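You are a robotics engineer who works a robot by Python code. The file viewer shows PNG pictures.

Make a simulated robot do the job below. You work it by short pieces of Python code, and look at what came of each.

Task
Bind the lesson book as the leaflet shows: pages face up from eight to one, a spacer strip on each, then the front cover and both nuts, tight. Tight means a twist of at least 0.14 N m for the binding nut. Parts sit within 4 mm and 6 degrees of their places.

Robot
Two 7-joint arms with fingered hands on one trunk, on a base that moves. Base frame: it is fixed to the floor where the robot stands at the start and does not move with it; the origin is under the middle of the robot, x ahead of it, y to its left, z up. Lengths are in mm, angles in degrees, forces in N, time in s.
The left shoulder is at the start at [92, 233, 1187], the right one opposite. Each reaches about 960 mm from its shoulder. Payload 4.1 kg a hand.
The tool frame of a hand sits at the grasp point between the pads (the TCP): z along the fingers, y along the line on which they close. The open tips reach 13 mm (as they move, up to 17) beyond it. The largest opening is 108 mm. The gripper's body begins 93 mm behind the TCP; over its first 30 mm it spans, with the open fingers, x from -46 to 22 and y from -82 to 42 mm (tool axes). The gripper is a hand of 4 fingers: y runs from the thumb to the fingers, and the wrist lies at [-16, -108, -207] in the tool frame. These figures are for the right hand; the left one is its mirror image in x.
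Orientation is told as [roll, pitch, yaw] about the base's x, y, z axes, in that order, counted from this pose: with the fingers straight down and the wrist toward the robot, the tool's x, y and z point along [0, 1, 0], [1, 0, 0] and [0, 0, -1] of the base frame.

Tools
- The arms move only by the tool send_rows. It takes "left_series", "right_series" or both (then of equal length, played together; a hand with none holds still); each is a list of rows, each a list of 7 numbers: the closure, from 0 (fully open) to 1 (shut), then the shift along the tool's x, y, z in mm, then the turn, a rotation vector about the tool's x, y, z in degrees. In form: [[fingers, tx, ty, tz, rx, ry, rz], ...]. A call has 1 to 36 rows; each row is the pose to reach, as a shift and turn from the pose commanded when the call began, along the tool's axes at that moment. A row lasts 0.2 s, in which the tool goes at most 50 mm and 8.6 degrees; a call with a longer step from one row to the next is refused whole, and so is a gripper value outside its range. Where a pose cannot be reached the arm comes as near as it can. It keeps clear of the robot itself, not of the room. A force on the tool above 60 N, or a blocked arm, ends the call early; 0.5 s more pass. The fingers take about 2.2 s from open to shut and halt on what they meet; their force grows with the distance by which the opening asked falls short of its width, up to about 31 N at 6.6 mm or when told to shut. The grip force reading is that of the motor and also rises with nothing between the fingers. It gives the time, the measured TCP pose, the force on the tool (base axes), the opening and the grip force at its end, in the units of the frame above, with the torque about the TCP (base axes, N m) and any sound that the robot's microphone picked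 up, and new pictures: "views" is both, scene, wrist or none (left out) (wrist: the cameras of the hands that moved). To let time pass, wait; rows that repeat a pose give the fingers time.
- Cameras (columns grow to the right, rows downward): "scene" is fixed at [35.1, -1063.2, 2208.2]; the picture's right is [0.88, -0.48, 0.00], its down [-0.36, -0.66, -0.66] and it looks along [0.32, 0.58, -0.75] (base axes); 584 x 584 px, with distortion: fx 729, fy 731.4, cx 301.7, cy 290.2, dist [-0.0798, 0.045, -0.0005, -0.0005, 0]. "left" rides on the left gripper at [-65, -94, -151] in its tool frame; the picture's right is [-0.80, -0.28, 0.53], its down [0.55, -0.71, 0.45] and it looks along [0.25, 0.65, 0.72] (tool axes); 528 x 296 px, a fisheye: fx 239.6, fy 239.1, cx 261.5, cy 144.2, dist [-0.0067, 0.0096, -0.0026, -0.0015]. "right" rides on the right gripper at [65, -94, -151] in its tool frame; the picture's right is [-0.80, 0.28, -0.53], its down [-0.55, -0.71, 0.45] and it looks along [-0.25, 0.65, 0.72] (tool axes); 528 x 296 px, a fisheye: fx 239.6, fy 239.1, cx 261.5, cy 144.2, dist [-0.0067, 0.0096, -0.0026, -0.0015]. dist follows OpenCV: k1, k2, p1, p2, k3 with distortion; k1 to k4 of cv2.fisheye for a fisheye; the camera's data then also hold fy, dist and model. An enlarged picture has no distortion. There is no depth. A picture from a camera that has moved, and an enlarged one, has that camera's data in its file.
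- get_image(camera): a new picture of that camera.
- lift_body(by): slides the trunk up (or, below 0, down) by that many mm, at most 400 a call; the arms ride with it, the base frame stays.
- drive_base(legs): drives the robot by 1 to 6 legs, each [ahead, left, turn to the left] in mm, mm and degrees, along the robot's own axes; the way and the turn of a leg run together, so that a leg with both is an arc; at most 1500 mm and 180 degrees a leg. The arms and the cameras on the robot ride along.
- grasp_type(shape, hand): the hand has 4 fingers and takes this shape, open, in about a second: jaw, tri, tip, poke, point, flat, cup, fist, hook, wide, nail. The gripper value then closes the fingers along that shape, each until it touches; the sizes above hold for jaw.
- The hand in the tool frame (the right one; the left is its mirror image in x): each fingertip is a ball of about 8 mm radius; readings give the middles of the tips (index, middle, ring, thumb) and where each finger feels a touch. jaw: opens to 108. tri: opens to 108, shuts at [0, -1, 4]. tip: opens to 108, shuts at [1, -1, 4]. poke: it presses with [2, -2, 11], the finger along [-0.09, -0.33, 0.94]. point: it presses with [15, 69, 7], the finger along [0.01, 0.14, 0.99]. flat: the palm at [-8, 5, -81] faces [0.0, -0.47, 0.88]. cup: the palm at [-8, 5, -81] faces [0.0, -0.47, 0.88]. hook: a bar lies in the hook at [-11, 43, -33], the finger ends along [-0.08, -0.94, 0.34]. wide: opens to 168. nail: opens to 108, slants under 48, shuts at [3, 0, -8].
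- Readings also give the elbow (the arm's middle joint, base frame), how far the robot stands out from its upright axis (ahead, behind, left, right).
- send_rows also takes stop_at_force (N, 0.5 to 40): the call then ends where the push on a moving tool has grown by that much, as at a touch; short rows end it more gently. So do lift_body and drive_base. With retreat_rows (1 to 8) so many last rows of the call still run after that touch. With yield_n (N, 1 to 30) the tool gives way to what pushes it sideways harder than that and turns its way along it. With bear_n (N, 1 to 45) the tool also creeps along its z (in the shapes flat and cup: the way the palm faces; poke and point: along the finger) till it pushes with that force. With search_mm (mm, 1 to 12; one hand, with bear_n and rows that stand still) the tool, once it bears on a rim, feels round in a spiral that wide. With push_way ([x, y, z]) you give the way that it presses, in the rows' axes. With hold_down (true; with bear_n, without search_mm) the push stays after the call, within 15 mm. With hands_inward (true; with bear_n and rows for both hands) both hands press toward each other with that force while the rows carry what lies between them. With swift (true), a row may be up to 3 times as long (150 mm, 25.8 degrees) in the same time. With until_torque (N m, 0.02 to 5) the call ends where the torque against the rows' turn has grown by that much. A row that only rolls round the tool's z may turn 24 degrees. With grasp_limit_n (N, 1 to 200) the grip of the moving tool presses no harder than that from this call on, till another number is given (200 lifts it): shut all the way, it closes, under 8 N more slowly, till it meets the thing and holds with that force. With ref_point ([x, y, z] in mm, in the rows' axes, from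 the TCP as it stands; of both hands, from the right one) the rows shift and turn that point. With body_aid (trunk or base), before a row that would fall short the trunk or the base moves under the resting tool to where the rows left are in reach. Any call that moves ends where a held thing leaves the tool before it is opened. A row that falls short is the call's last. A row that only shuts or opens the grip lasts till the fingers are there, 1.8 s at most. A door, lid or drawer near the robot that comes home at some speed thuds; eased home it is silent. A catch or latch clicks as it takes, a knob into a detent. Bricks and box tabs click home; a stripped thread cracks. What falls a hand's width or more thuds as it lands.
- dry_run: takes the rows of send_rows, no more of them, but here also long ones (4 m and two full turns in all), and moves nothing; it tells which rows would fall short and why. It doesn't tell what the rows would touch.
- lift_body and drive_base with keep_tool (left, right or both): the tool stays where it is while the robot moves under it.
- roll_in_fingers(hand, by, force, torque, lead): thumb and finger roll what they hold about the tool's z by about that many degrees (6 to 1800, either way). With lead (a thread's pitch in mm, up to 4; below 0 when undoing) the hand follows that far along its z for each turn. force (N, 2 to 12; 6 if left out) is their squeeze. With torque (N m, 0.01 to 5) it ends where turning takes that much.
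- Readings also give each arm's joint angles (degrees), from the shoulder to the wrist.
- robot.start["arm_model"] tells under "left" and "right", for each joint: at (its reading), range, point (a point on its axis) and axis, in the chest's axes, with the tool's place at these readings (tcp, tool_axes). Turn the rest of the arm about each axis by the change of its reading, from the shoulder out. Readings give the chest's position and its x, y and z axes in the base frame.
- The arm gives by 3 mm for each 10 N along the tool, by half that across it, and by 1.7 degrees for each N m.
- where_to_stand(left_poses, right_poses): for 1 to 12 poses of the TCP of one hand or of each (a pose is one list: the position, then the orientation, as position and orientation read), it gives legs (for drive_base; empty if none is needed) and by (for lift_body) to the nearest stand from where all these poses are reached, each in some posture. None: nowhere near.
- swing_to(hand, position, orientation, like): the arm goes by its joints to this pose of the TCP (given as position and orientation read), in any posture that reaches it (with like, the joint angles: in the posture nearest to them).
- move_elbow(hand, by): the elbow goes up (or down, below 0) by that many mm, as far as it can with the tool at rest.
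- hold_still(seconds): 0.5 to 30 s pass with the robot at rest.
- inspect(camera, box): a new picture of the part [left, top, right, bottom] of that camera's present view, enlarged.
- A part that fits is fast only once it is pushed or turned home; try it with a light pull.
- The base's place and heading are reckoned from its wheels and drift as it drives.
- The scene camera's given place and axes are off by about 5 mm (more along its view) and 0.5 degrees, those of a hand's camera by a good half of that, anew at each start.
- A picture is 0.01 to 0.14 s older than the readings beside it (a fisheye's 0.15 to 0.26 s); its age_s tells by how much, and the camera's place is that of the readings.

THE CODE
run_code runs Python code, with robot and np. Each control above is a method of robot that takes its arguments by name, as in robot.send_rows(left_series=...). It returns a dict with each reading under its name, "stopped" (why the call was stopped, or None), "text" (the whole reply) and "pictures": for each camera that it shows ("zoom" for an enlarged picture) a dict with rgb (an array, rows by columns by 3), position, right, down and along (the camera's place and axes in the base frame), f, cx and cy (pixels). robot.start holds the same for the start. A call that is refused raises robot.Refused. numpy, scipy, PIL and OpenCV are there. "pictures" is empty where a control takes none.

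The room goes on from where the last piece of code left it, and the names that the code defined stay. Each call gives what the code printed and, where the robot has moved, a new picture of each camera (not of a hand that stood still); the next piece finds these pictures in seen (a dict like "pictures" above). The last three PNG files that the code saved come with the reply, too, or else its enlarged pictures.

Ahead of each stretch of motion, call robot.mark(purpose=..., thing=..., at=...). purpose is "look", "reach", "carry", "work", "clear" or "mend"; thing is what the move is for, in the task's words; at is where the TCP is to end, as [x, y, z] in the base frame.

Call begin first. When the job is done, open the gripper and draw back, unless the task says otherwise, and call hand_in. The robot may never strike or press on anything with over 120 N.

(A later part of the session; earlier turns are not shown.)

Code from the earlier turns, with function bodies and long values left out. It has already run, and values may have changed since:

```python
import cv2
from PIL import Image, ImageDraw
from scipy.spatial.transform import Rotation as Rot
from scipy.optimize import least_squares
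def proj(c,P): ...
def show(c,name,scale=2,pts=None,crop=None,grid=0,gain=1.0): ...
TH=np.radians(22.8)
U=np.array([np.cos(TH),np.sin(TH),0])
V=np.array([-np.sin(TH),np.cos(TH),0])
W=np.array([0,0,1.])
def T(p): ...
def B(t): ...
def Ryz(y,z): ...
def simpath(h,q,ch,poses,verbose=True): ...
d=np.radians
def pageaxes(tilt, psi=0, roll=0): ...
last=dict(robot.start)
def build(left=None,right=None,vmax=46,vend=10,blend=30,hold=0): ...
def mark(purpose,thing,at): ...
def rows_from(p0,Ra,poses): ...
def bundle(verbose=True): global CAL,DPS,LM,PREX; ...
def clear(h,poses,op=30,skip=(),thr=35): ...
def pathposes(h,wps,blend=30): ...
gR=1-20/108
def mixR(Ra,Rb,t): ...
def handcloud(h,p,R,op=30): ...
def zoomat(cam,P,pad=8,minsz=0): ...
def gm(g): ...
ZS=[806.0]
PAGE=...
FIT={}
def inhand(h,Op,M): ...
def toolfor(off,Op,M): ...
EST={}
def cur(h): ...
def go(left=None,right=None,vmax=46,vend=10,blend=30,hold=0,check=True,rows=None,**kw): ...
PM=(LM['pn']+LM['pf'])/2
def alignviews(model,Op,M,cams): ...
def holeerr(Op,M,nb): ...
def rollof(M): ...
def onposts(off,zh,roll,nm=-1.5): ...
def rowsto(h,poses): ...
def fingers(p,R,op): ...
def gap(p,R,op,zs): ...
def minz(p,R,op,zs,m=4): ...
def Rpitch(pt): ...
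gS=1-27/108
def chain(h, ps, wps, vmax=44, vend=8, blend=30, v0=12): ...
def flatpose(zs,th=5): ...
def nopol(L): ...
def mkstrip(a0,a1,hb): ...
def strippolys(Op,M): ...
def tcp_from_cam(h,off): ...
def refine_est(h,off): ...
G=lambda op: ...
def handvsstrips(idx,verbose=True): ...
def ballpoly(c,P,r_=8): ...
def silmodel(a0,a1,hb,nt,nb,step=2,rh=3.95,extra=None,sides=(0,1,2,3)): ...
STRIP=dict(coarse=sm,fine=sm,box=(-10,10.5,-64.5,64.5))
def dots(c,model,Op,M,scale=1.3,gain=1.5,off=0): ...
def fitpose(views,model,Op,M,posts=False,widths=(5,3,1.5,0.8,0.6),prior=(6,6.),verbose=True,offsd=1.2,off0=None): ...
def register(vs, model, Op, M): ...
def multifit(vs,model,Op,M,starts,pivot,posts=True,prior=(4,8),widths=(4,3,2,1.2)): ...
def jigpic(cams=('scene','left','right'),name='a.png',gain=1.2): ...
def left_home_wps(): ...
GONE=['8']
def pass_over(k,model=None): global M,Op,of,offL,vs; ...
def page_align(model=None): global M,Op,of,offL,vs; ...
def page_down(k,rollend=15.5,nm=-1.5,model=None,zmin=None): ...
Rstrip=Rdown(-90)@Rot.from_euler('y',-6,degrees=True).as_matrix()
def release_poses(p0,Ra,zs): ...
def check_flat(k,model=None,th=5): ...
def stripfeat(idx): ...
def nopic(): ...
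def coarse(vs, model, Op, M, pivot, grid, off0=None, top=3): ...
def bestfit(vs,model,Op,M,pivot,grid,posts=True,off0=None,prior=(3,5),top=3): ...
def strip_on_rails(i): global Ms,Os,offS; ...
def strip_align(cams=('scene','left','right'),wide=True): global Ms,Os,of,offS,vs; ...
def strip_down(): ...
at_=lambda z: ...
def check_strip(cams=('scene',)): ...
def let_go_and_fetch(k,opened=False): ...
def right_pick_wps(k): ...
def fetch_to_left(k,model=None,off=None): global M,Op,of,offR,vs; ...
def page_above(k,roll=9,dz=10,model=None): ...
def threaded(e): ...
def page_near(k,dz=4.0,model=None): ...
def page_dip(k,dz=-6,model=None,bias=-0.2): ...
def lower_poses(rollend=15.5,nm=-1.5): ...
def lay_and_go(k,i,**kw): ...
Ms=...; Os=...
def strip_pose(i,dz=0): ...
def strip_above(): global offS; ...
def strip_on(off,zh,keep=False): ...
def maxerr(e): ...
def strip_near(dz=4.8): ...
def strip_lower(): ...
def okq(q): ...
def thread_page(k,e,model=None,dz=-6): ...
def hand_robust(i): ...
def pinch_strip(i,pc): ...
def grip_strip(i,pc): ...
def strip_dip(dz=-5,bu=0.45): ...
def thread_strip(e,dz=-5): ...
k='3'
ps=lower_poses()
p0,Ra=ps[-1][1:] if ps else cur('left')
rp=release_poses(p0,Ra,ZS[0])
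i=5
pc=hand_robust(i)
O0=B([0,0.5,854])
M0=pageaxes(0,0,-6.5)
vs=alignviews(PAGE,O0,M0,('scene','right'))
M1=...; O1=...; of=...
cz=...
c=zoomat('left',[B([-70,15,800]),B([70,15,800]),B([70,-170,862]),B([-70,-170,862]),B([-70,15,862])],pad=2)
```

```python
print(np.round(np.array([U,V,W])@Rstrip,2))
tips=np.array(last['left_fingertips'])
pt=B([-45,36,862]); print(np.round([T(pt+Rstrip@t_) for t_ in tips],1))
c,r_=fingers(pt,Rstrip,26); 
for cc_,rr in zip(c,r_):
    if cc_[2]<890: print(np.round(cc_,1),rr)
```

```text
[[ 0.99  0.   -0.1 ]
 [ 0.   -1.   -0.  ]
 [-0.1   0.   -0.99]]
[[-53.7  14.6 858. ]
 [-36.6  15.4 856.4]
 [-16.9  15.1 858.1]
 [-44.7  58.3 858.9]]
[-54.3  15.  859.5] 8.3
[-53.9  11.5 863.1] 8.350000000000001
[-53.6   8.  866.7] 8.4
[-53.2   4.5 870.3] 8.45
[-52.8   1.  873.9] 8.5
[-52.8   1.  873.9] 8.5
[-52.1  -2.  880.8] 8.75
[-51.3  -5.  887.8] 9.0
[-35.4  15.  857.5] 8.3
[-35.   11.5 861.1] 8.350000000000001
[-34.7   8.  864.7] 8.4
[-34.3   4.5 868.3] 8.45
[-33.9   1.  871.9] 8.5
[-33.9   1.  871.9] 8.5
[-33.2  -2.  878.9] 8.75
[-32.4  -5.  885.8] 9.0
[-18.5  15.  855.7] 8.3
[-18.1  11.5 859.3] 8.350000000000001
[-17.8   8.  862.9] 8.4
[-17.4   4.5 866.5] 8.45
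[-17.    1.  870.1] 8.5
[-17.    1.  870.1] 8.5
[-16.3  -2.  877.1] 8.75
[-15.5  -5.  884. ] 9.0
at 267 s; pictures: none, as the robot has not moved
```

```python
EST['left']=(pc,cur('left')[1])
p1=B([-14,50,862.5]); mark('mend','page 3',B([-14,36.5,862.5]))
wl=[(gS,pc+W*22-V*25,Rstrip),(gS,B([-14,110,864]),Rstrip),(gS,p1,Rstrip)]
print(clear('left',pathposes('left',wl,22),op=25,skip=tuple('p'+x for x in GONE)))
r=go(left=wl,vend=6,blend=20)
ps=[(gS,B([-14,v_,862.5]),Rstrip) for v_ in(46,43.5,42,40.7,39.4,38,36.5)]
r=go(rows=rowsto('left',ps),stop_at_force=5,views='both'); jigpic(('scene','left','right'),'b.png')
ZS[0]=836.35; O1,M1=check_flat(k)
```

```text
{'table': 16, 'posts': 17, 'strips': 9}
t 269.8 rows 9 stopped None []
left T [-13.6  50.4 862.7] ori [-5.9, 0.1, -66.6] F [-0.1, -0.2, 0.1] tq [0.01, 0.05, 0.04] open 25.1 grip 0.1 q [ 31  46 -39 107  85 -75 -43]
t 271.6 rows 7 stopped None []
left T [-14.   39.5 862.2] ori [-5.9, 0.1, -66.6] F [-0.7, 0.3, -0.7] tq [0.0, -0.01, 0.02] open 25.1 grip 0.1 q [ 32  44 -40 108  84 -75 -42]
 starts [755]
 fit: s 106/120 sP 55/60 s 166/176 sP 44/57 r 114/125 rP 36/53 r 197/207 rP 31/59 | move [0.  0.1 0. ] [ 0.1 -0.  -0.1] sd [0.04 0.05 0.11] off {'r': [-0.1, 0.4, -0.6], 's': [-0.4, 0.0, 0.0]}
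placed 3 [  0.6   0.7 833.4] expected z 833.9 roll 0.1 pitch 0.2 yaw -0.9
at 272 s; pictures: scene, left, b.png, a.png
```

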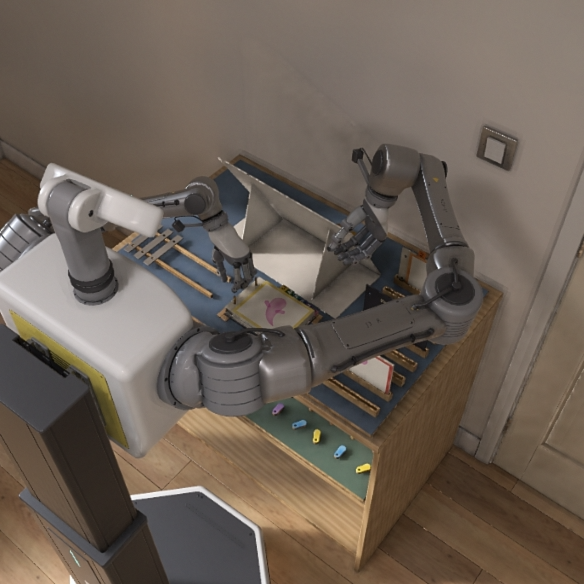

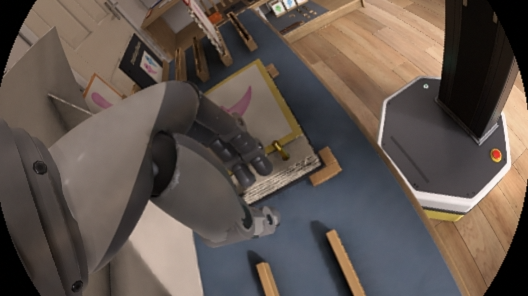

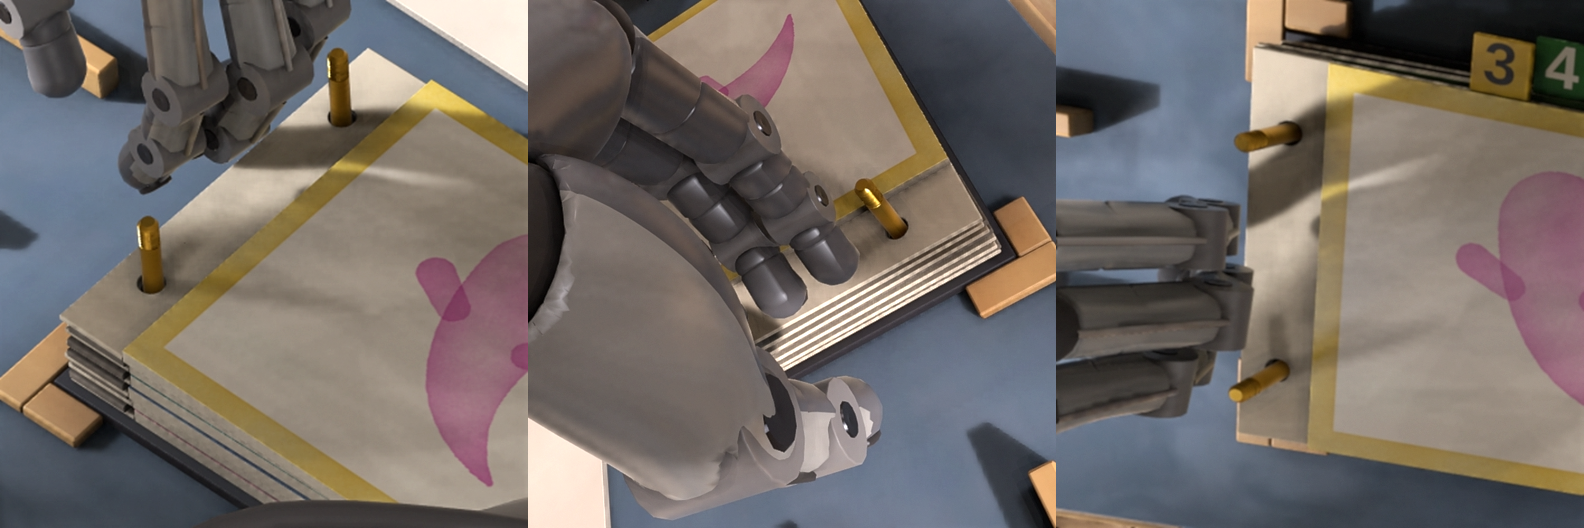

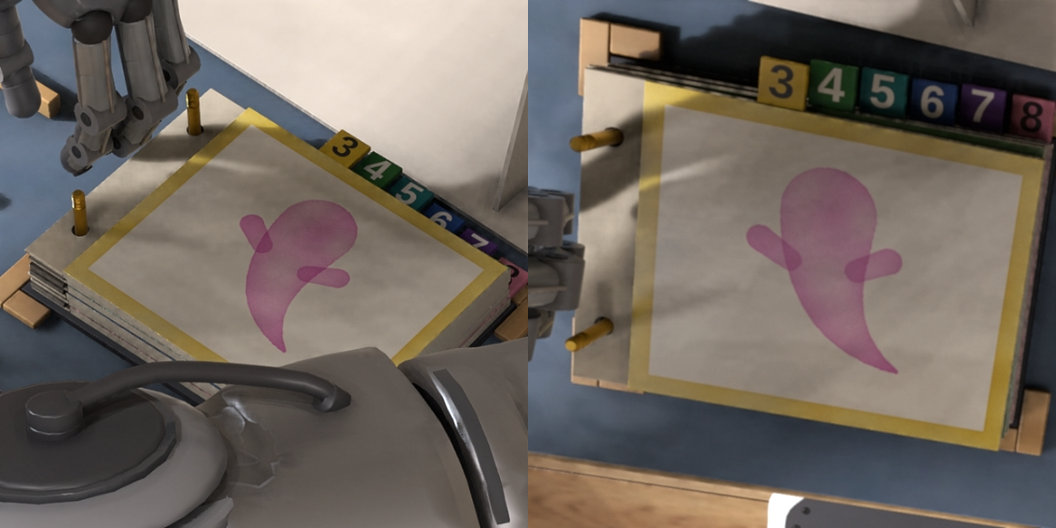

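```python
ZS[0]=836.1
pS,RS=strip_pose(i,15); p0,_=cur('left'); mark('reach','spacer strip',strip_pose(i)[0])
r=go(left=[(gS,B([-15,70,863]),RS),(gS,pS+W*18-V*20,RS),(gS,pS,RS)],vend=5,blend=18,hold=2,views='both'); pc=hand_robust(i)
grip_strip(i,pc); e=strip_above()
```

```text
t 274.7 rows 11 stopped None []
left T [-16.  281.  833.8] ori [-6.0, 0.1, -66.5] F [0.7, -0.5, -0.1] tq [-0.02, 0.0, 0.01] open 25.1 grip 0.0 q [ 26  58 -29  86 100 -82 -76]
 hand [-17.9 280.  833.4] singles [[-18.0, 279.8, 833.4], [-17.9, 280.0, 833.6], [-17.7, 280.0, 833.2]] reading [-16.  281.  833.8]
t 276.0 rows 6 stopped None []
left T [-17.4 282.3 819. ] ori [-6.0, 0.1, -66.5] F [0.0, 0.2, 0.1] tq [-0.01, -0.02, 0.0] open 25.1 grip 0.0 q [ 26  56 -30  84  99 -82 -77]
 hand [-16.5 281.  819.4] singles [[-16.6, 282.7, 819.4], [-16.5, 281.1, 819.7], [-16.2, 281.0, 819.2]] reading [-17.4 282.3 819. ]
t 277.4 None ['left_touch: [[-9.3, 9.2, 4.8], [9.7, 8.0, 3.8], [28.5, 6.6, 0.8], [0.4, -13.0, 2.7]]']
left T [-17.4 282.4 819.1] ori [-6.0, 0.1, -66.5] F [-0.1, 0.2, 0.6] tq [-0.01, 0.01, -0.01] open 15.1 grip 5.7 q [ 26  56 -30  84  99 -82 -77]
[[-8.2, 14.0, 5.8], [8.7, 14.8, 4.0], [28.5, 13.9, 1.5], [0.9, -19.1, 3.9]]
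 coarse [-0.75  0.    1.2   0.    0.    1.  ] [169, 169, 171]
 fit: s 79/90 l 92/98 | move [0.1 0.  0. ] [-0.  0.  0.] sd [0.75 0.84 0.87] off {'l': [-0.1, 0.6, 0.8], 's': [0.2, -0.7, -0.8]}
strip [ -9.9 284.5 817.5] roll -0.7 pitch -0.5 yaw 2.7 [ 6.7 -3.4  1.2]
t 282.0 rows 17 stopped None ['left_touch: [[-8.5, 8.9, 5.2], [9.8, 8.5, 3.5], [28.2, 7.7, 1.1], [0.9, -12.2, 4.5]]']
left T [ -5.3   0.5 869.3] ori [-5.6, -0.9, -68.9] F [0.1, -0.9, 0.4] tq [0.03, 0.02, 0.01] open 13.4 grip 6.1 q [ 35  41 -42 106  83 -75 -41]
 coarse [0.   0.   0.   1.5  0.   0.25] [291, 297, 289]
 fit: s 86/94 sP 13/15 l 82/95 lP 16/19 r 90/100 rP 9/12 | move [ 0. -0.  0.] [ 0. -0. -0.] sd [0.1  0.12 0.2 ] off {'l': [-0.6, 1.0, 0.5], 'r': [0.8, 0.6, -0.3], 's': [0.0, -0.0, 0.0]}
[array([ 0.25, -0.47,  4.55]), array([0.1 , 0.72, 5.17])] roll 2.2 pitch 0.4 [ 6.8 -1.6  3.8]
at 282 s; pictures: scene, left, a.png
```

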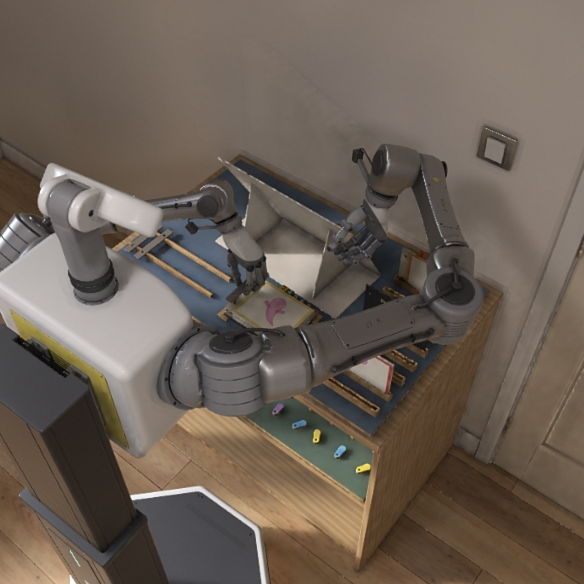

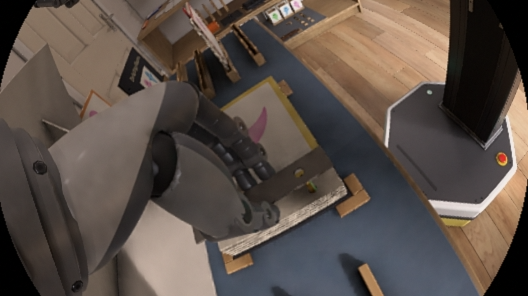

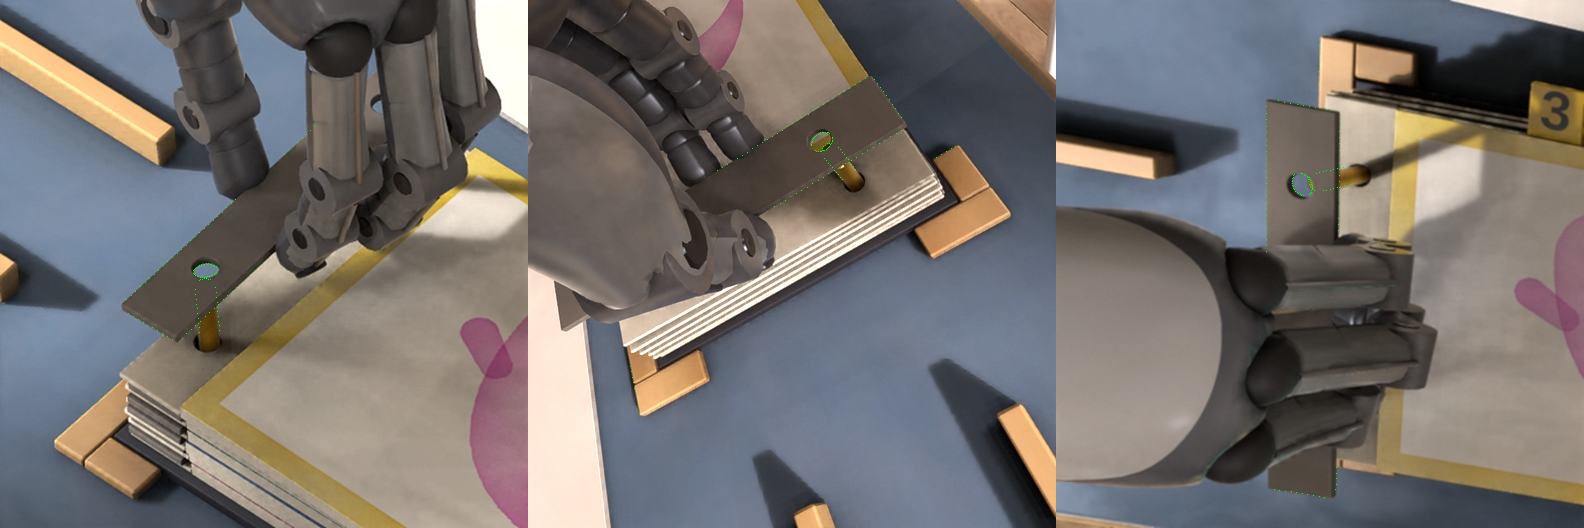

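```python
e=thread_strip(e)
```

```text
t 284.1 rows 8 stopped None ['left_touch: [[-9.4, 8.5, 5.0], [10.2, 6.3, 4.2], [27.7, 6.4, 1.1], [1.0, -12.0, 2.8]]']
left T [ -4.5   1.3 858.2] ori [-6.0, -0.7, -69.5] F [-0.1, -0.4, -0.8] tq [0.01, 0.01, 0.0] open 15.6 grip 5.5 q [ 35  40 -43 105  83 -75 -43]
 coarse [-1.    0.    1.2   0.    0.    0.25] [292, 293, 213]
 fit: s 82/89 sP 16/20 l 75/90 lP 27/28 r 85/94 rP 8/8 | move [ 0. -0.  0.] [-0.  0. -0.] sd [0.1  0.12 0.19] off {'l': [0.8, -0.6, 0.9], 'r': [1.1, 0.6, -0.1], 's': [0.0, 0.0, 0.0]}
[array([ 0.51,  1.36, -4.99]), array([ 0.37,  1.52, -4.96])] roll 0.0 pitch 0.0 [ 6.3 -2.6  2.2]
t 285.4 rows 4 stopped None ['left_touch: [[-9.9, 7.5, 0.4], -, -, [-1.2, -11.6, -9.8]]']
left T [ -5.   -1.  850.7] ori [-6.0, -0.7, -69.5] F [1.5, -0.9, -0.3] tq [0.0, -0.02, 0.04] open 12.5 grip 5.3 q [ 34  40 -43 104  83 -74 -43]
 coarse [-3.  -1.   1.2  3.   0.  -1. ] [157, 165, 139]
 fit: s 36/47 sP 18/22 l 35/48 lP 13/17 r 48/62 rP 14/23 | move [0.1 0.  0. ] [ 0.1 -0.5 -0. ] sd [0.13 0.14 0.29] off {'l': [0.1, 0.1, -0.9], 'r': [-1.7, -0.4, 0.4], 's': [0.0, 0.0, 0.0]}
[array([-0.49,  0.94, -8.02]), array([ -1.11,   6.34, -14.79])] roll -1.9 pitch -4.9 [ 5.  -5.8  0.9]
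Traceback (most recent call last):
  File "code117", line 1, in <module>
    e=thread_strip(e)
  File "code108", line 8, in thread_strip
    if abs(Ms[2,1])>.08: raise RuntimeError('tilted')
                         ^^^^^^^^^^^^^^^^^^^^^^^^^^^^
RuntimeError: tilted
at 285 s; pictures: scene, left, a.png
```

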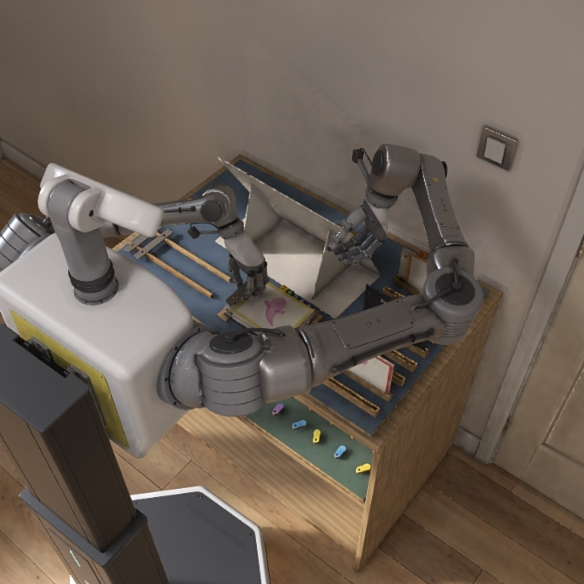

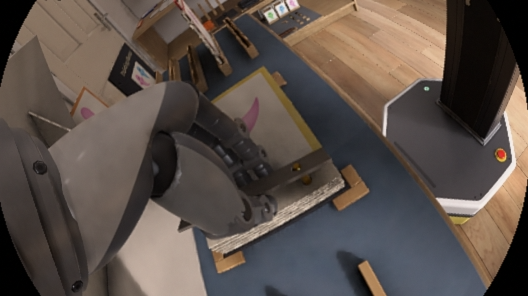

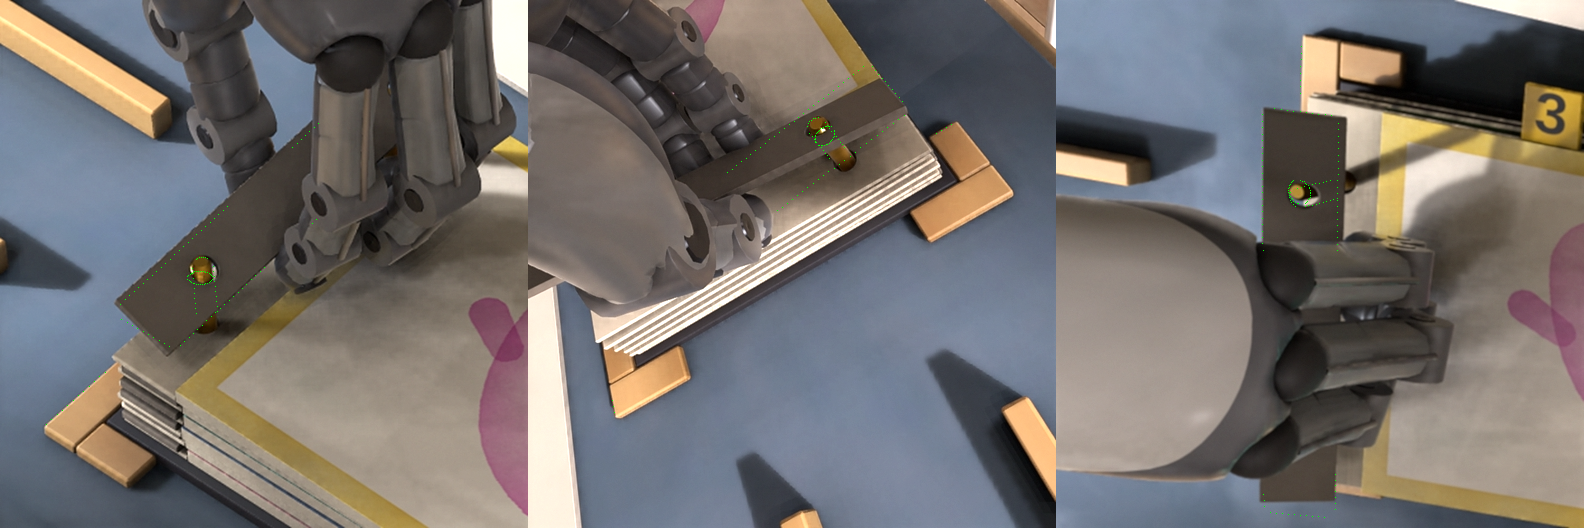

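```python
def strip_any(cams=('scene','left','right'),z=852,rolls=(-40,-30,-20,-10,0,10),pitches=np.arange(-6,6.1,1.5),dn=np.arange(-4,4.1,1.3)):
    global Os,Ms,of,vs
    O0=B([0.25,0.5,z]); vs=alignviews(STRIP,O0,pageaxes(0),cams); off0=register(vs,STRIP,O0,pageaxes(0,0,-20)); best=[]
    for ro in rolls:
        M0=pageaxes(0,0,ro); cands,g=coarse(vs,STRIP,O0,M0,O0,dict(da=[-1.5,0,1.5],db=[-1,0,1],dn=dn,yaw=[-1,0,1],pitch=pitches),off0,1)
        O1,M1,of=fitpose(vs,STRIP,*cands[0],posts=True,widths=(2,1.2,.8),prior=(3,10),verbose=False,off0=off0); best.append((FIT['good'],O1,M1,of))
    print([int(b[0]) for b in best]); _,O1,M1,of=max(best,key=lambda b:b[0])
    Os,Ms,of=fitpose(vs,STRIP,O1,M1,posts=True,widths=(1.2,.8,.6),prior=(3,10),off0=of)
    print(np.round(T(Os),1),holeerr(Os,Ms,0),'roll %.1f pitch %.1f'%(rollof(Ms),np.degrees(np.arcsin(Ms[2,1]))))
    Image.fromarray(np.hstack([dots(c,STRIP,Os,Ms,1.0,off=of[k_],gain=1.5) for k_,c in vs])).save('a.png')
strip_any()
cz=[zoomat(k_,[B([u_-14,14,840]),B([u_+14,-14,840]),B([u_-14,-14,862]),B([u_+14,14,862])],pad=1) for k_,u_ in(('scene',-40),('left',-40),('right',40))]
show(np.hstack([cv2.resize(c['rgb'],(520,520)) for c in cz]),'b.png',1,gain=1.7); print(last['left_fingertips'],T(cur('left')[0]),T(tcp_from_cam('left',of['left'])))
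```

```text
[210, 296, 297, 237, 241, 161]
 fit: s 87/98 sP 18/20 l 76/86 lP 14/15 r 96/97 rP 8/8 | move [-0.  0. -0.] [ 0. -0.  0.] sd [0.13 0.12 0.18] off {'l': [-0.3, 0.5, -0.3], 'r': [0.5, 0.3, -0.4], 's': [-0.1, 0.1, 0.0]}
[  0.5  -1.  859.4] [array([ 0.57,  0.34, -3.88]), array([-0.1 , -3.45,  4.64])] roll -26.8 pitch 6.1
[[-9.0, 12.7, 5.1], [9.7, 13.3, 2.8], [27.9, 11.9, 0.4], [0.6, -11.4, 1.4]] [ -5.65  -1.4  850.57] [ -5.89  -1.26 852.01]
at 285 s; pictures: a.png, b.png
```

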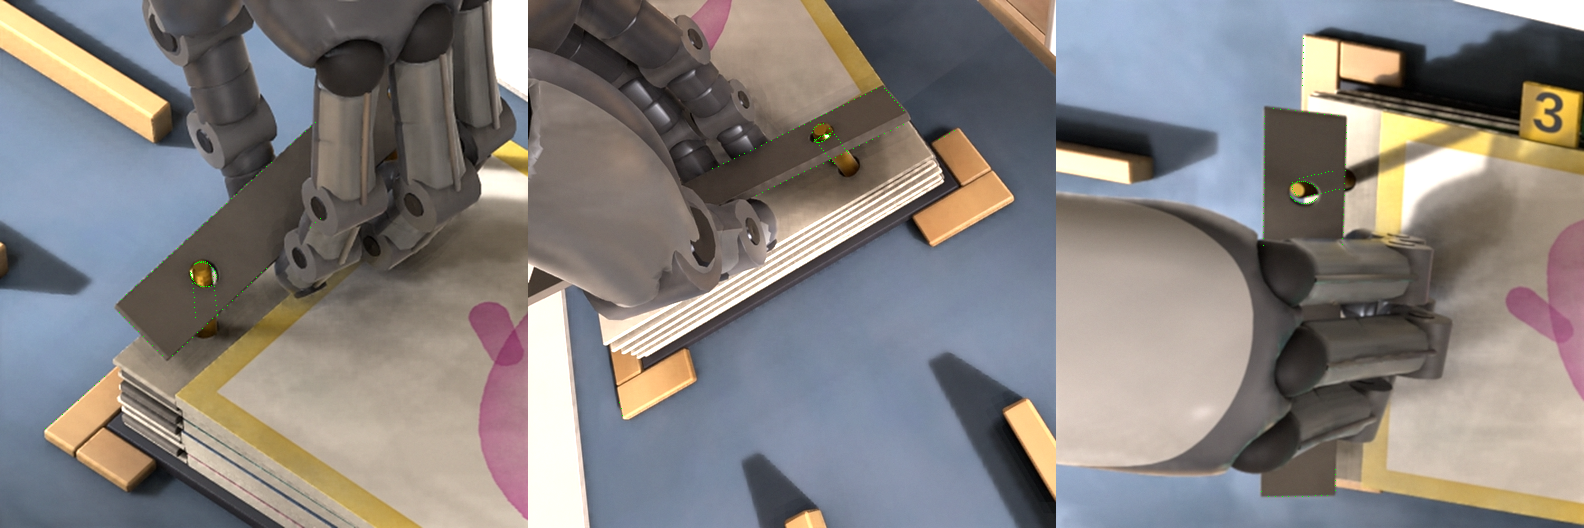

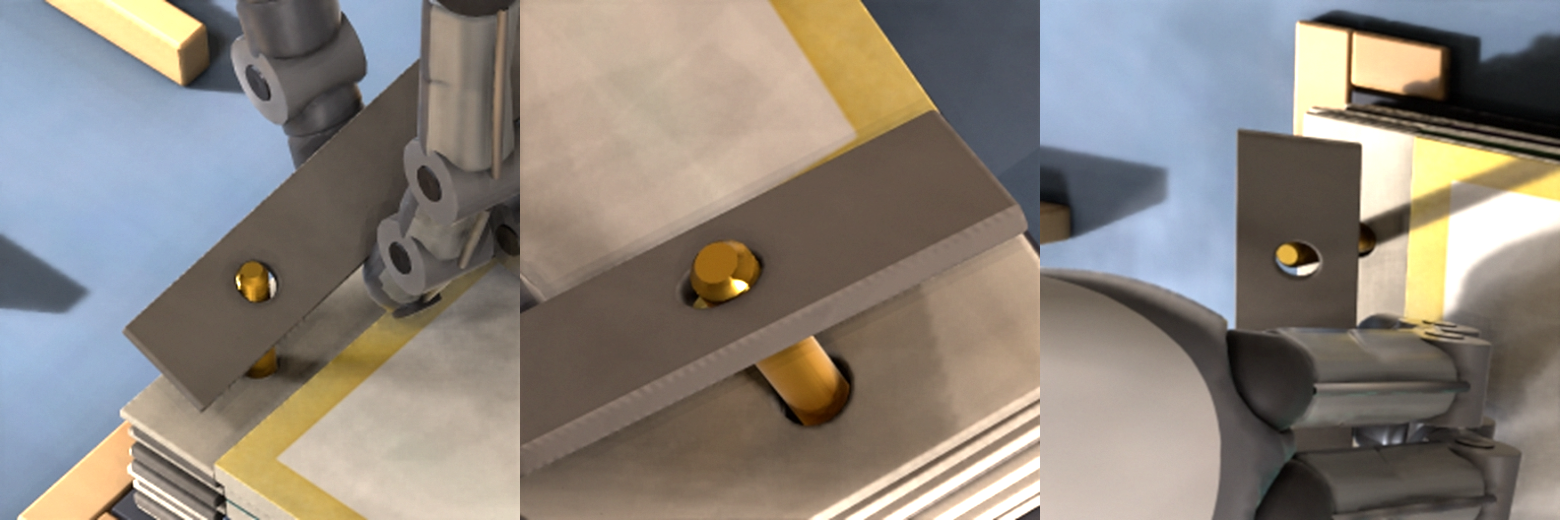

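```python
offS=inhand('left',Os,Ms); print(np.round(offS[0],1))
YAWP=np.arctan2(*(LM['pf']-LM['pn'])[[1,0]])-TH
def strip_at(znear,roll,pitch,dv=0,du=0):
    Mt=Rot.from_euler('z',YAWP).as_matrix()@pageaxes(pitch,0,0); Mt=Rot.from_rotvec(-Mt[:,1]*d(roll)).as_matrix()@Mt
    Hn=LM['pn']+U*(du+40*(1-np.cos(d(pitch))))+V*dv; Hn[2]=PM[2]+znear
    return toolfor(offS,Hn+40*Mt[:,1],Mt)
p0,Ra=cur('left'); p,R=strip_at(-3.6,-9,6.1); print(np.round(T(p0),1),np.round(T(p),1),np.degrees(Rot.from_matrix(R@Ra.T).magnitude()))
# path: turn about the near hole
Hn0=Os-40*Ms[:,1]; hl=Ra.T@(Hn0-p0); Hn1=p+R@hl; ps=[]
for f in(.1,.26,.45,.65,.84,.96,1,1,1):
    Rf=mixR(Ra,R,f); ps.append((1,Hn0+(Hn1-Hn0)*f-Rf@hl,Rf))
print(clear('left',[x[1:] for x in ps],op=14,skip=tuple('p'+x for x in GONE)),[np.round(T(p+R@np.array(t_)),1) for t_ in last['left_fingertips']])
print(robot.dry_run(**rowsto('left',ps))['text'])
mark('mend','spacer strip',p); r=go(rows=rowsto('left',ps),views='both'); strip_any(z=859,rolls=(-27,-18,-9,0),pitches=np.arange(0,9.1,1.5),dn=np.arange(-3,3.1,1.5))
```

```text
[ 5.2 -0.6 -9.4]
[ -5.7  -1.4 850.6] [ -6.   -2.6 851.4] 17.919215039712444
{'table': 30, 'posts': 18} [array([-16. , -15.5, 851.5]), array([  2.7, -16.8, 852.2]), array([ 21.1, -16.1, 852.3]), array([ -5.1,   7.7, 846.4])]
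every row is in reach
left fingertips at the last pose, as now bent (base frame): [[481.0, 39.0, 853.0], [499.0, 47.0, 852.0], [515.0, 55.0, 853.0], [481.0, 65.0, 847.0]]
t 287.7 rows 9 stopped None []
left T [ -6.6  -0.5 853.5] ori [-5.4, -18.9, -69.2] F [0.4, 0.0, -0.2] tq [0.03, 0.0, -0.04] open 0.0 grip 5.4 q [ 28  40 -34  98  99 -71 -60]
[111, 128, 139, 119]
 fit: s 32/42 sP 12/13 l 35/50 lP 12/17 r 25/41 rP 8/8 | move [-0.  -0.1  0. ] [-0.1 -0.8  0.1] sd [0.15 0.15 0.18] off {'l': [1.1, -0.7, 1.0], 'r': [-0.2, -0.2, 0.1], 's': [-0.0, -0.0, -0.0]}
[  1.2   1.1 857. ] [array([ 1.05,  0.92, -2.36]), array([ 0.9 ,  0.28, -1.54])] roll -1.8 pitch 0.6
at 288 s; pictures: scene, left, a.png
```

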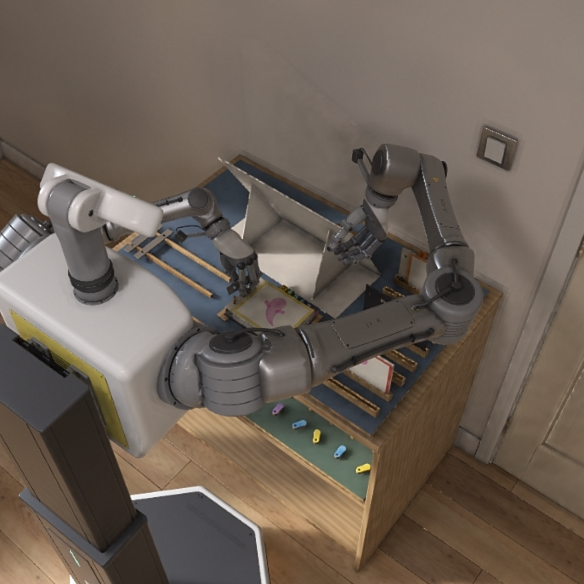

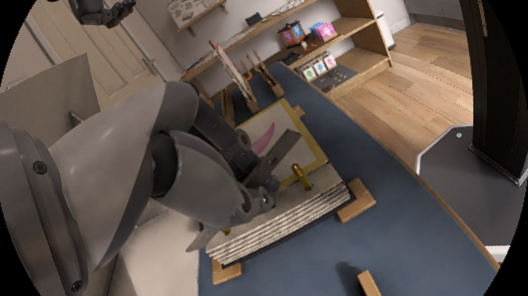

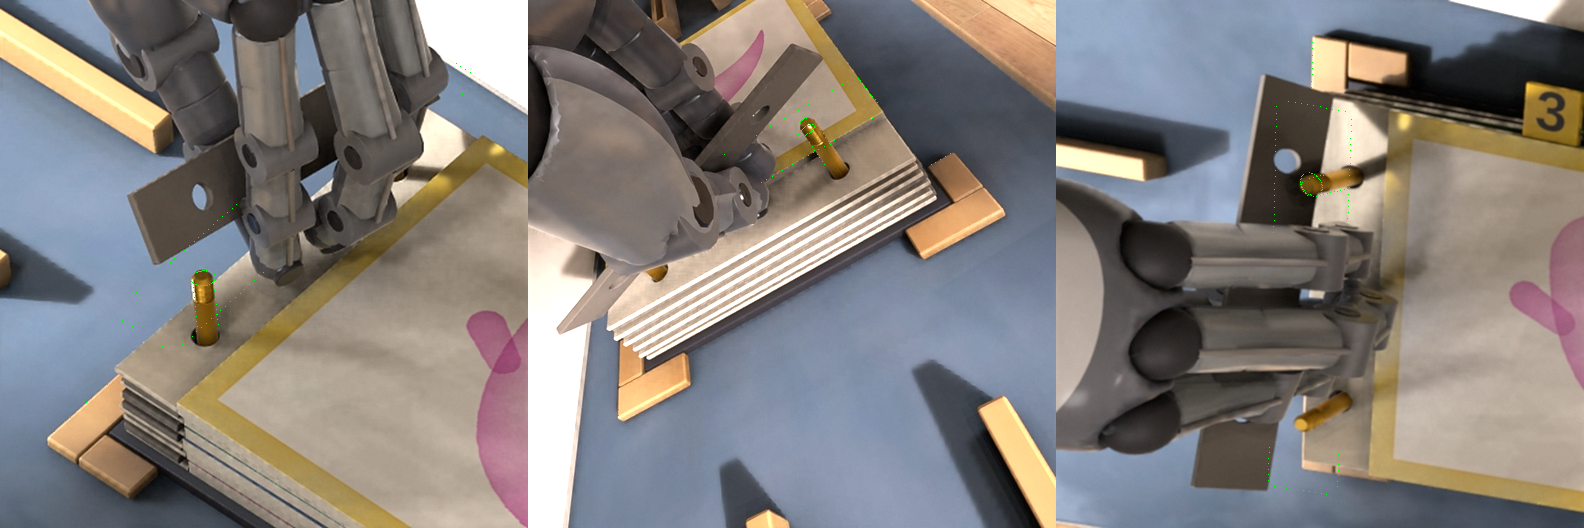

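```python
print(last['text'])
P=[B([u_,v_,z_]) for u_ in(-72,72) for v_ in(-20,25) for z_ in(835,900)]
vs=[(k_,zoomat(k_,P,pad=0)) for k_ in('scene','left','right')]
print([c['rgb'].shape for k_,c in vs])
show(np.hstack([c['rgb'] if c['rgb'].shape[0]==528 else cv2.resize(c['rgb'],(528,528)) for k_,c in vs]),'a.png',1,gain=1.5)
```

```text
time_s: 287.7
left_position: [484.7, 55.2, 853.5]
left_orientation: [-5.4, -18.9, -69.2]
left_contact_force: [0.4, 0.0, -0.2]
left_mean force: [-0.05, 0.25, 0.16]
left_ft_torque: [0.03, 0.0, -0.04]
left_opening: 0.0
left_gripper_force: 5.4
left_shape: jaw
left_fingertips: [[-7.7, 3.2, 3.4], [9.7, 6.3, 3.9], [28.1, 1.4, 0.2], [-2.0, -7.2, 2.4]]
left_joint angles: [28.3, 39.5, -33.5, 97.8, 98.7, -71.3, -60.2]
left_elbow: [109.8, 237.3, 1037.0]
right_position: [625.6, -138.8, 1103.7]
right_orientation: [3.5, 54.0, 0.9]
right_contact_force: [-0.2, 0.4, -0.5]
right_mean force: [0.16, 0.46, 0.13]
right_ft_torque: [-0.02, -0.03, 0.01]
right_opening: 19.3
right_gripper_force: 0.0
right_shape: jaw
right_fingertips: [[9.1, 17.6, 4.5], [-8.9, 17.9, 3.2], [-26.9, 17.8, -0.7], [-1.2, -18.9, 2.6]]
right_joint angles: [73.5, 47.9, -61.3, 76.6, -79.2, 97.7, -108.6]
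right_elbow: [632.5, -485.2, 1275.2]
left joints allow a turn about the tool's z of: [140.0, -150.0]
trunk travel left (down, up): [-796.0, 144.0]
robot x, y, heading: [63.1, -291.0, 25.9]
stands out: [747.0, 289.0, 538.0, 499.0]
chest position: [68.5, -288.0, 1288.3]
chest axes: [[0.8984, 0.4391, -0.0044], [-0.4391, 0.8984, -0.0003], [0.0038, 0.0022, 1.0]]
[(584, 584, 3), (528, 528, 3), (528, 528, 3)]
at 288 s; pictures: a.png
```

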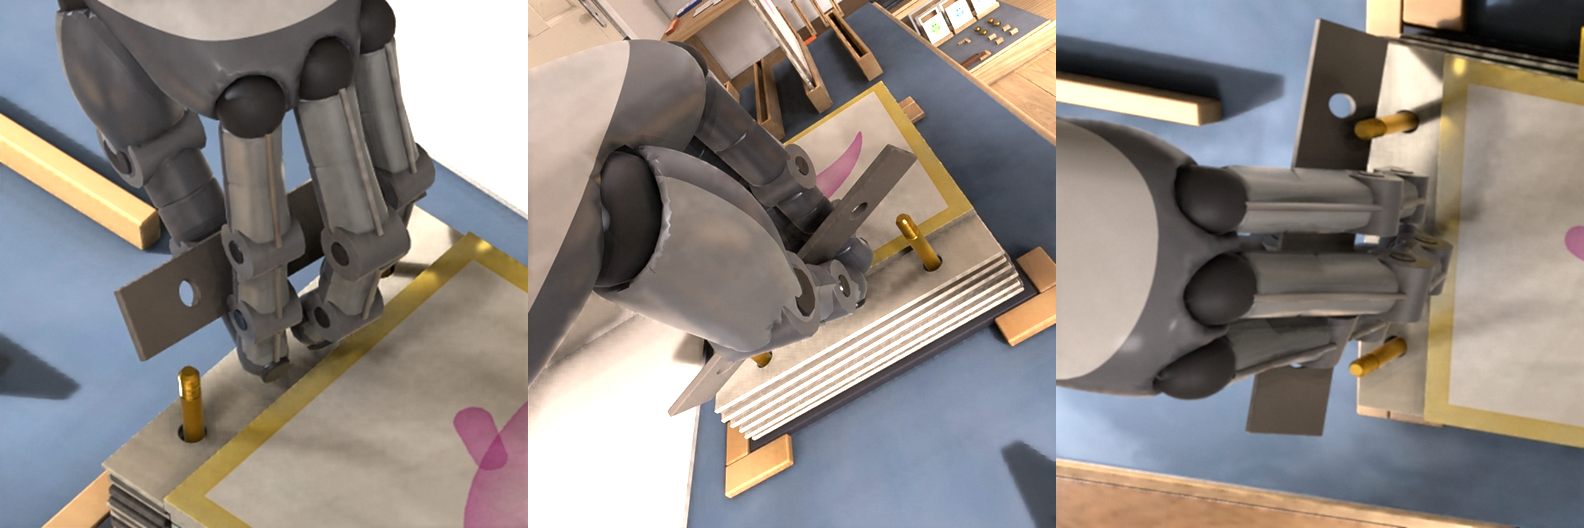

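```python
cS,cL,cR=[c for k_,c in vs]; f_=584/528
obs=[(cS,(119*f_,290*f_),(-10.25,-64.5,1.5)),(cS,(144*f_,359*f_),(10.25,-64.5,1.5)),(cS,(189*f_,293*f_),(0,-40,1.5)),
     (cR,(1246-1056,432),(-10.25,-64.5,1.5)),(cR,(1323-1056,435),(10.25,-64.5,1.5)),(cR,(1320-1056,19),(-10.25,64.5,1.5)),(cR,(1388-1056,37),(10.25,64.5,1.5)),(cR,(1342-1056,105),(0,40,0)),
     (cL,(858-528,210),(0,-40,0))]
def P6(x): return B([0,0,865])+x[:3],Rot.from_rotvec(x[3:]).as_matrix()@pageaxes(-15,0,-55)
def res(x):
    O,M_=P6(x); return np.concatenate([proj(c,(O+M_@np.array(pm))[None])[0]-uv for c,uv,pm in obs])
s=least_squares(res,np.zeros(6)); print(np.round(s.fun,1)); O0,M0=P6(s.x)
Os,Ms,of=fitpose(vs,STRIP,O0,M0,posts=True,widths=(2,1.2,.8,.6),prior=(3,8))
def desc():
    print('centre',np.round(T(Os),1),'axes a,b,n in uvw',np.round((np.array([U,V,W])@Ms).T,2).tolist())
    print('corners',[np.round(T(Os+Ms@[a,b,-1.5]),1).tolist() for b in(-64.5,64.5) for a in(-10.25,10.25)])
    o=inhand('left',Os,Ms); print('in hand',np.round(o[0],1),np.round(o[1].T,2).tolist())
desc(); Image.fromarray(np.hstack([dots(c,STRIP,Os,Ms,1.0,off=of[k_],gain=1.5) for k_,c in vs])).save('a.png')
```

```text
[-0.9  0.2  1.4 -0.2  0.8 -2.4  2.7  1.8 -1.8  0.7  0.5 -1.1  1.6  0.9 -1.9 -0.1  2.1  1.8]
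 fit: s 71/86 sP 22/34 l 25/28 lP 13/25 r 99/107 rP 18/30 | move [ 1.4  0.2 -2.2] [-2.8  0.3 -1.3] sd [0.11 0.15 0.28] off {'l': [0.3, 0.5, -0.2], 'r': [0.4, 0.4, 0.7], 's': [-0.1, 0.0, -0.0]}
centre [  7.6  10.2 864.7] axes a,b,n in uvw [[-0.24, -0.61, -0.76], [0.94, 0.04, -0.33], [0.23, -0.79, 0.56]]
corners [[-51.2, 15.2, 892.7], [-56.1, 2.8, 877.2], [70.6, 19.9, 850.5], [65.7, 7.5, 835.0]]
in hand [ 11.5  -8.2 -17.5] [[-0.12, 0.34, 0.93], [0.96, -0.18, 0.19], [0.23, 0.92, -0.31]]
at 288 s; pictures: a.png
```

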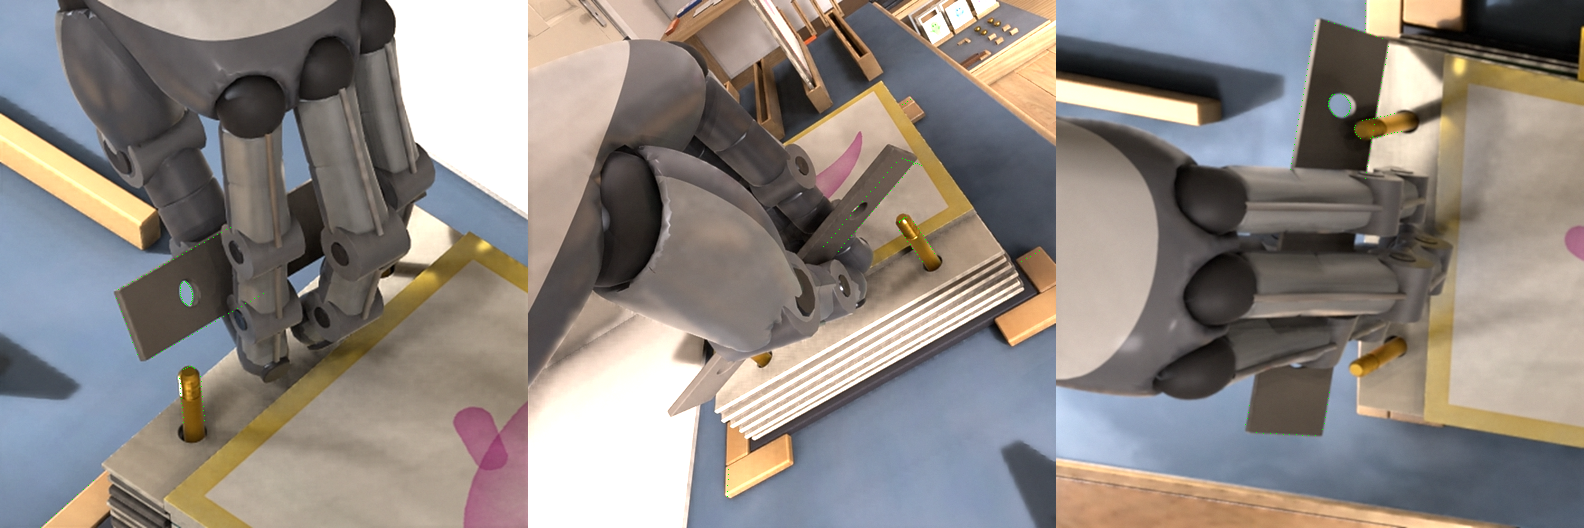

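```python
def endgrip(O,M_,phi=20,b=-50):
    z=M_[:,1]*np.cos(d(phi))-M_[:,0]*np.sin(d(phi)); R=Ryz(-M_[:,2],z); return O+M_[:,1]*b-4*z+0.3*R[:,0]+0.5*R[:,1],R
pE,RE=endgrip(Os,Ms); print(np.round(T(pE),1),np.round((np.array([U,V,W])@RE).T,2))
p0,Ra=cur('right'); print(np.round((np.array([U,V,W])@Ra).T,2),np.degrees(Rot.from_matrix(RE@Ra.T).as_rotvec()))
print(robot.dry_run(right_series=rows_from(p0,Ra,[(gR,pE,RE)]))['text'])
print([j['range'] for j in robot.start['arm_model']['right']['joints']] if 'joints' in robot.start['arm_model']['right'] else robot.start['arm_model']['right'])
```

```text
[-43.6   7.6 880.7] [[ 0.1  -0.56 -0.82]
 [-0.23  0.79 -0.56]
 [ 0.97  0.24 -0.05]]
[[ 0.43  0.9   0.04]
 [ 0.54 -0.23 -0.81]
 [-0.72  0.37 -0.59]] [  17.06   84.48 -138.99]
every row is in reach
right fingertips at the last pose, as now bent (base frame): [[444.0, 58.0, 863.0], [438.0, 67.0, 879.0], [429.0, 73.0, 892.0], [459.0, 39.0, 892.0]]
{'at': [41.02, 85.74, -12.17, 110.3, -100.72, 83.8, -146.93], 'range': [[-66.0, 170.0], [-23.0, 147.0], [-147.0, 147.0], [2.0, 144.0], [-164.0, 164.0], [-115.0, 115.0], [-172.0, 172.0]], 'point': [[65.4, -164.1, 0.8], [79.7, -236.1, 6.0], [107.2, -347.6, 7.6], [198.8, -600.8, 25.6], [292.2, -569.7, 75.2], [427.3, -393.2, 147.6], [460.7, -393.3, 103.9]], 'axis': [[-0.0012, -0.9549, 0.2968], [-0.752, -0.1948, -0.6297], [0.2399, -0.9707, 0.0138], [-0.4417, -0.0965, 0.892], [0.7276, 0.5432, 0.419], [-0.4336, 0.8375, -0.3327], [0.6071, -0.0014, -0.7947]], 'slides': [False, False, False, False, False, False, False], 'tcp': [536.9, -377.4, -58.7], 'tool_axes': [[0.0001, 1.0, -0.0017], [1.0, -0.0001, 0.0066], [0.0066, -0.0017, -1.0]]}
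at 288 s; pictures: scene
```

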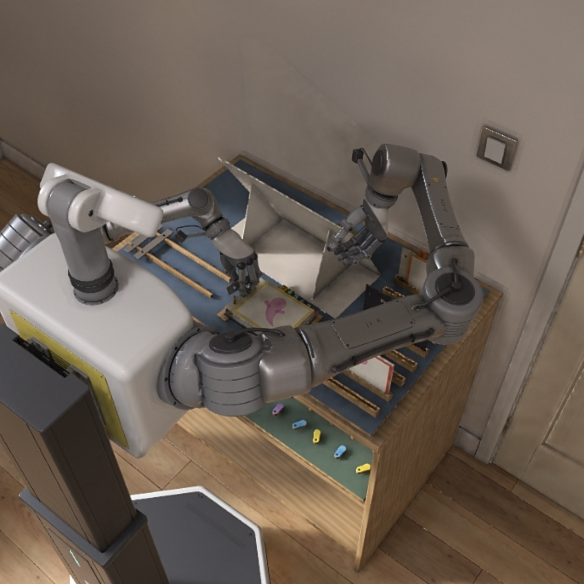

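```python
from scipy.spatial import cKDTree
def handgap(ps_r,opr,pl,opl):
    cl,rl=handcloud('left',*pl,opl); out=[]
    for p,R in ps_r:
        c,r_=handcloud('right',p,R,opr); D=np.linalg.norm(c[:,None]-cl[None],axis=2)-r_[:,None]-rl[None]; out.append(D.min())
    return np.round(out)
def boxgap(h,ps,op,zs):
    out=[]
    for p,R in ps:
        c,r_=handcloud(h,p,R,op); c=np.array([T(x) for x in c]); g=[]
        for lo,hi in[((-67.5,-170,700),(85,14,zs)),((-138,-480,700),(400,400,806)),((-43,-2.5,700),(-37,3.5,860)),((37,-2.5,700),(43,3.5,860))]:
            g.append((np.linalg.norm(np.maximum(np.maximum(np.array(lo)-c,c-np.array(hi)),0),axis=1)-r_).min())
        out.append(min(g))
    return np.round(out)
gE=G(17); z=RE[:,2]
wr=[(gE,B([-75,-150,1000]),mixR(Ra,RE,.62)),(gE,pE-75*z+W*18,RE),(gE,pE-38*z,RE)]
pp=pathposes('right',wr,30); skip=tuple('p'+x for x in GONE)
print(clear('right',pp,op=17,skip=skip,thr=60)); print(handgap(pp[::2]+[(pE,RE)],17,cur('left'),0)); print(boxgap('right',pp[::2]+[(pE,RE)],17,ZS[0]))
rows=build(right=wr,vmax=46,vend=6,blend=30,hold=2); print(len(rows['right_series']),robot.dry_run(**rows)['text'])
offE=(RE.T@(Os-pE),RE.T@Ms); pLv,RLv=toolfor(offE,B([0,0.5,897]),pageaxes(0))
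ch=(np.array(last['chest position']),np.array(last['chest axes']).T)
simpath('right',last['right_joint angles'],ch,[('w%d'%j,w[1],w[2]) for j,w in enumerate(wr)]+[('grip',pE,RE),('level',pLv,RLv)])
print(boxgap('right',[(pLv,RLv)],20,ZS[0]),handgap([(pLv,RLv)],20,(B([-7,-1,900]),Rstrip),27))
```

```text
{'panel': 51, 'table': 38, 'p1': 41, 'posts': 34}
[245. 234. 224. 214. 205. 195. 184. 174. 165. 155. 147. 140. 128. 111.  96.  84.  77.  76.  76.  63.  13.]
[250. 238. 227. 215. 203. 191. 178. 165. 151. 138. 126. 116. 107.  99.  94.  87.  80.  72.  64.  44.   4.]
27 every row is in reach
right fingertips at the last pose, as now bent (base frame): [[414.0, 35.0, 865.0], [408.0, 44.0, 881.0], [399.0, 50.0, 894.0], [429.0, 16.0, 894.0]]
w0       [ 39  61 -70 117 -73  20 -28] err 0.0 elb [-228 -671 1149] wr [-124 -362 1087]
w1       [ -21   -5  -34  115 -162   39   28] err 0.0 elb [-561 -332  924] wr [-294 -137  987]
w2       [ -18   -9  -30  107 -156   37   20] err 0.0 elb [-539 -307  922] wr [-258 -128  967]
grip     [ -13  -12  -26  102 -155   37   18] err 0.0 elb [-506 -291  920] wr [-221 -119  965]
level    [ -37  -23  -27  114 -164   44  -31] err 129.5 elb [-617 -215  984] wr [-294 -122  990]
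[12.] [21.]
at 288 s; pictures: scene
```

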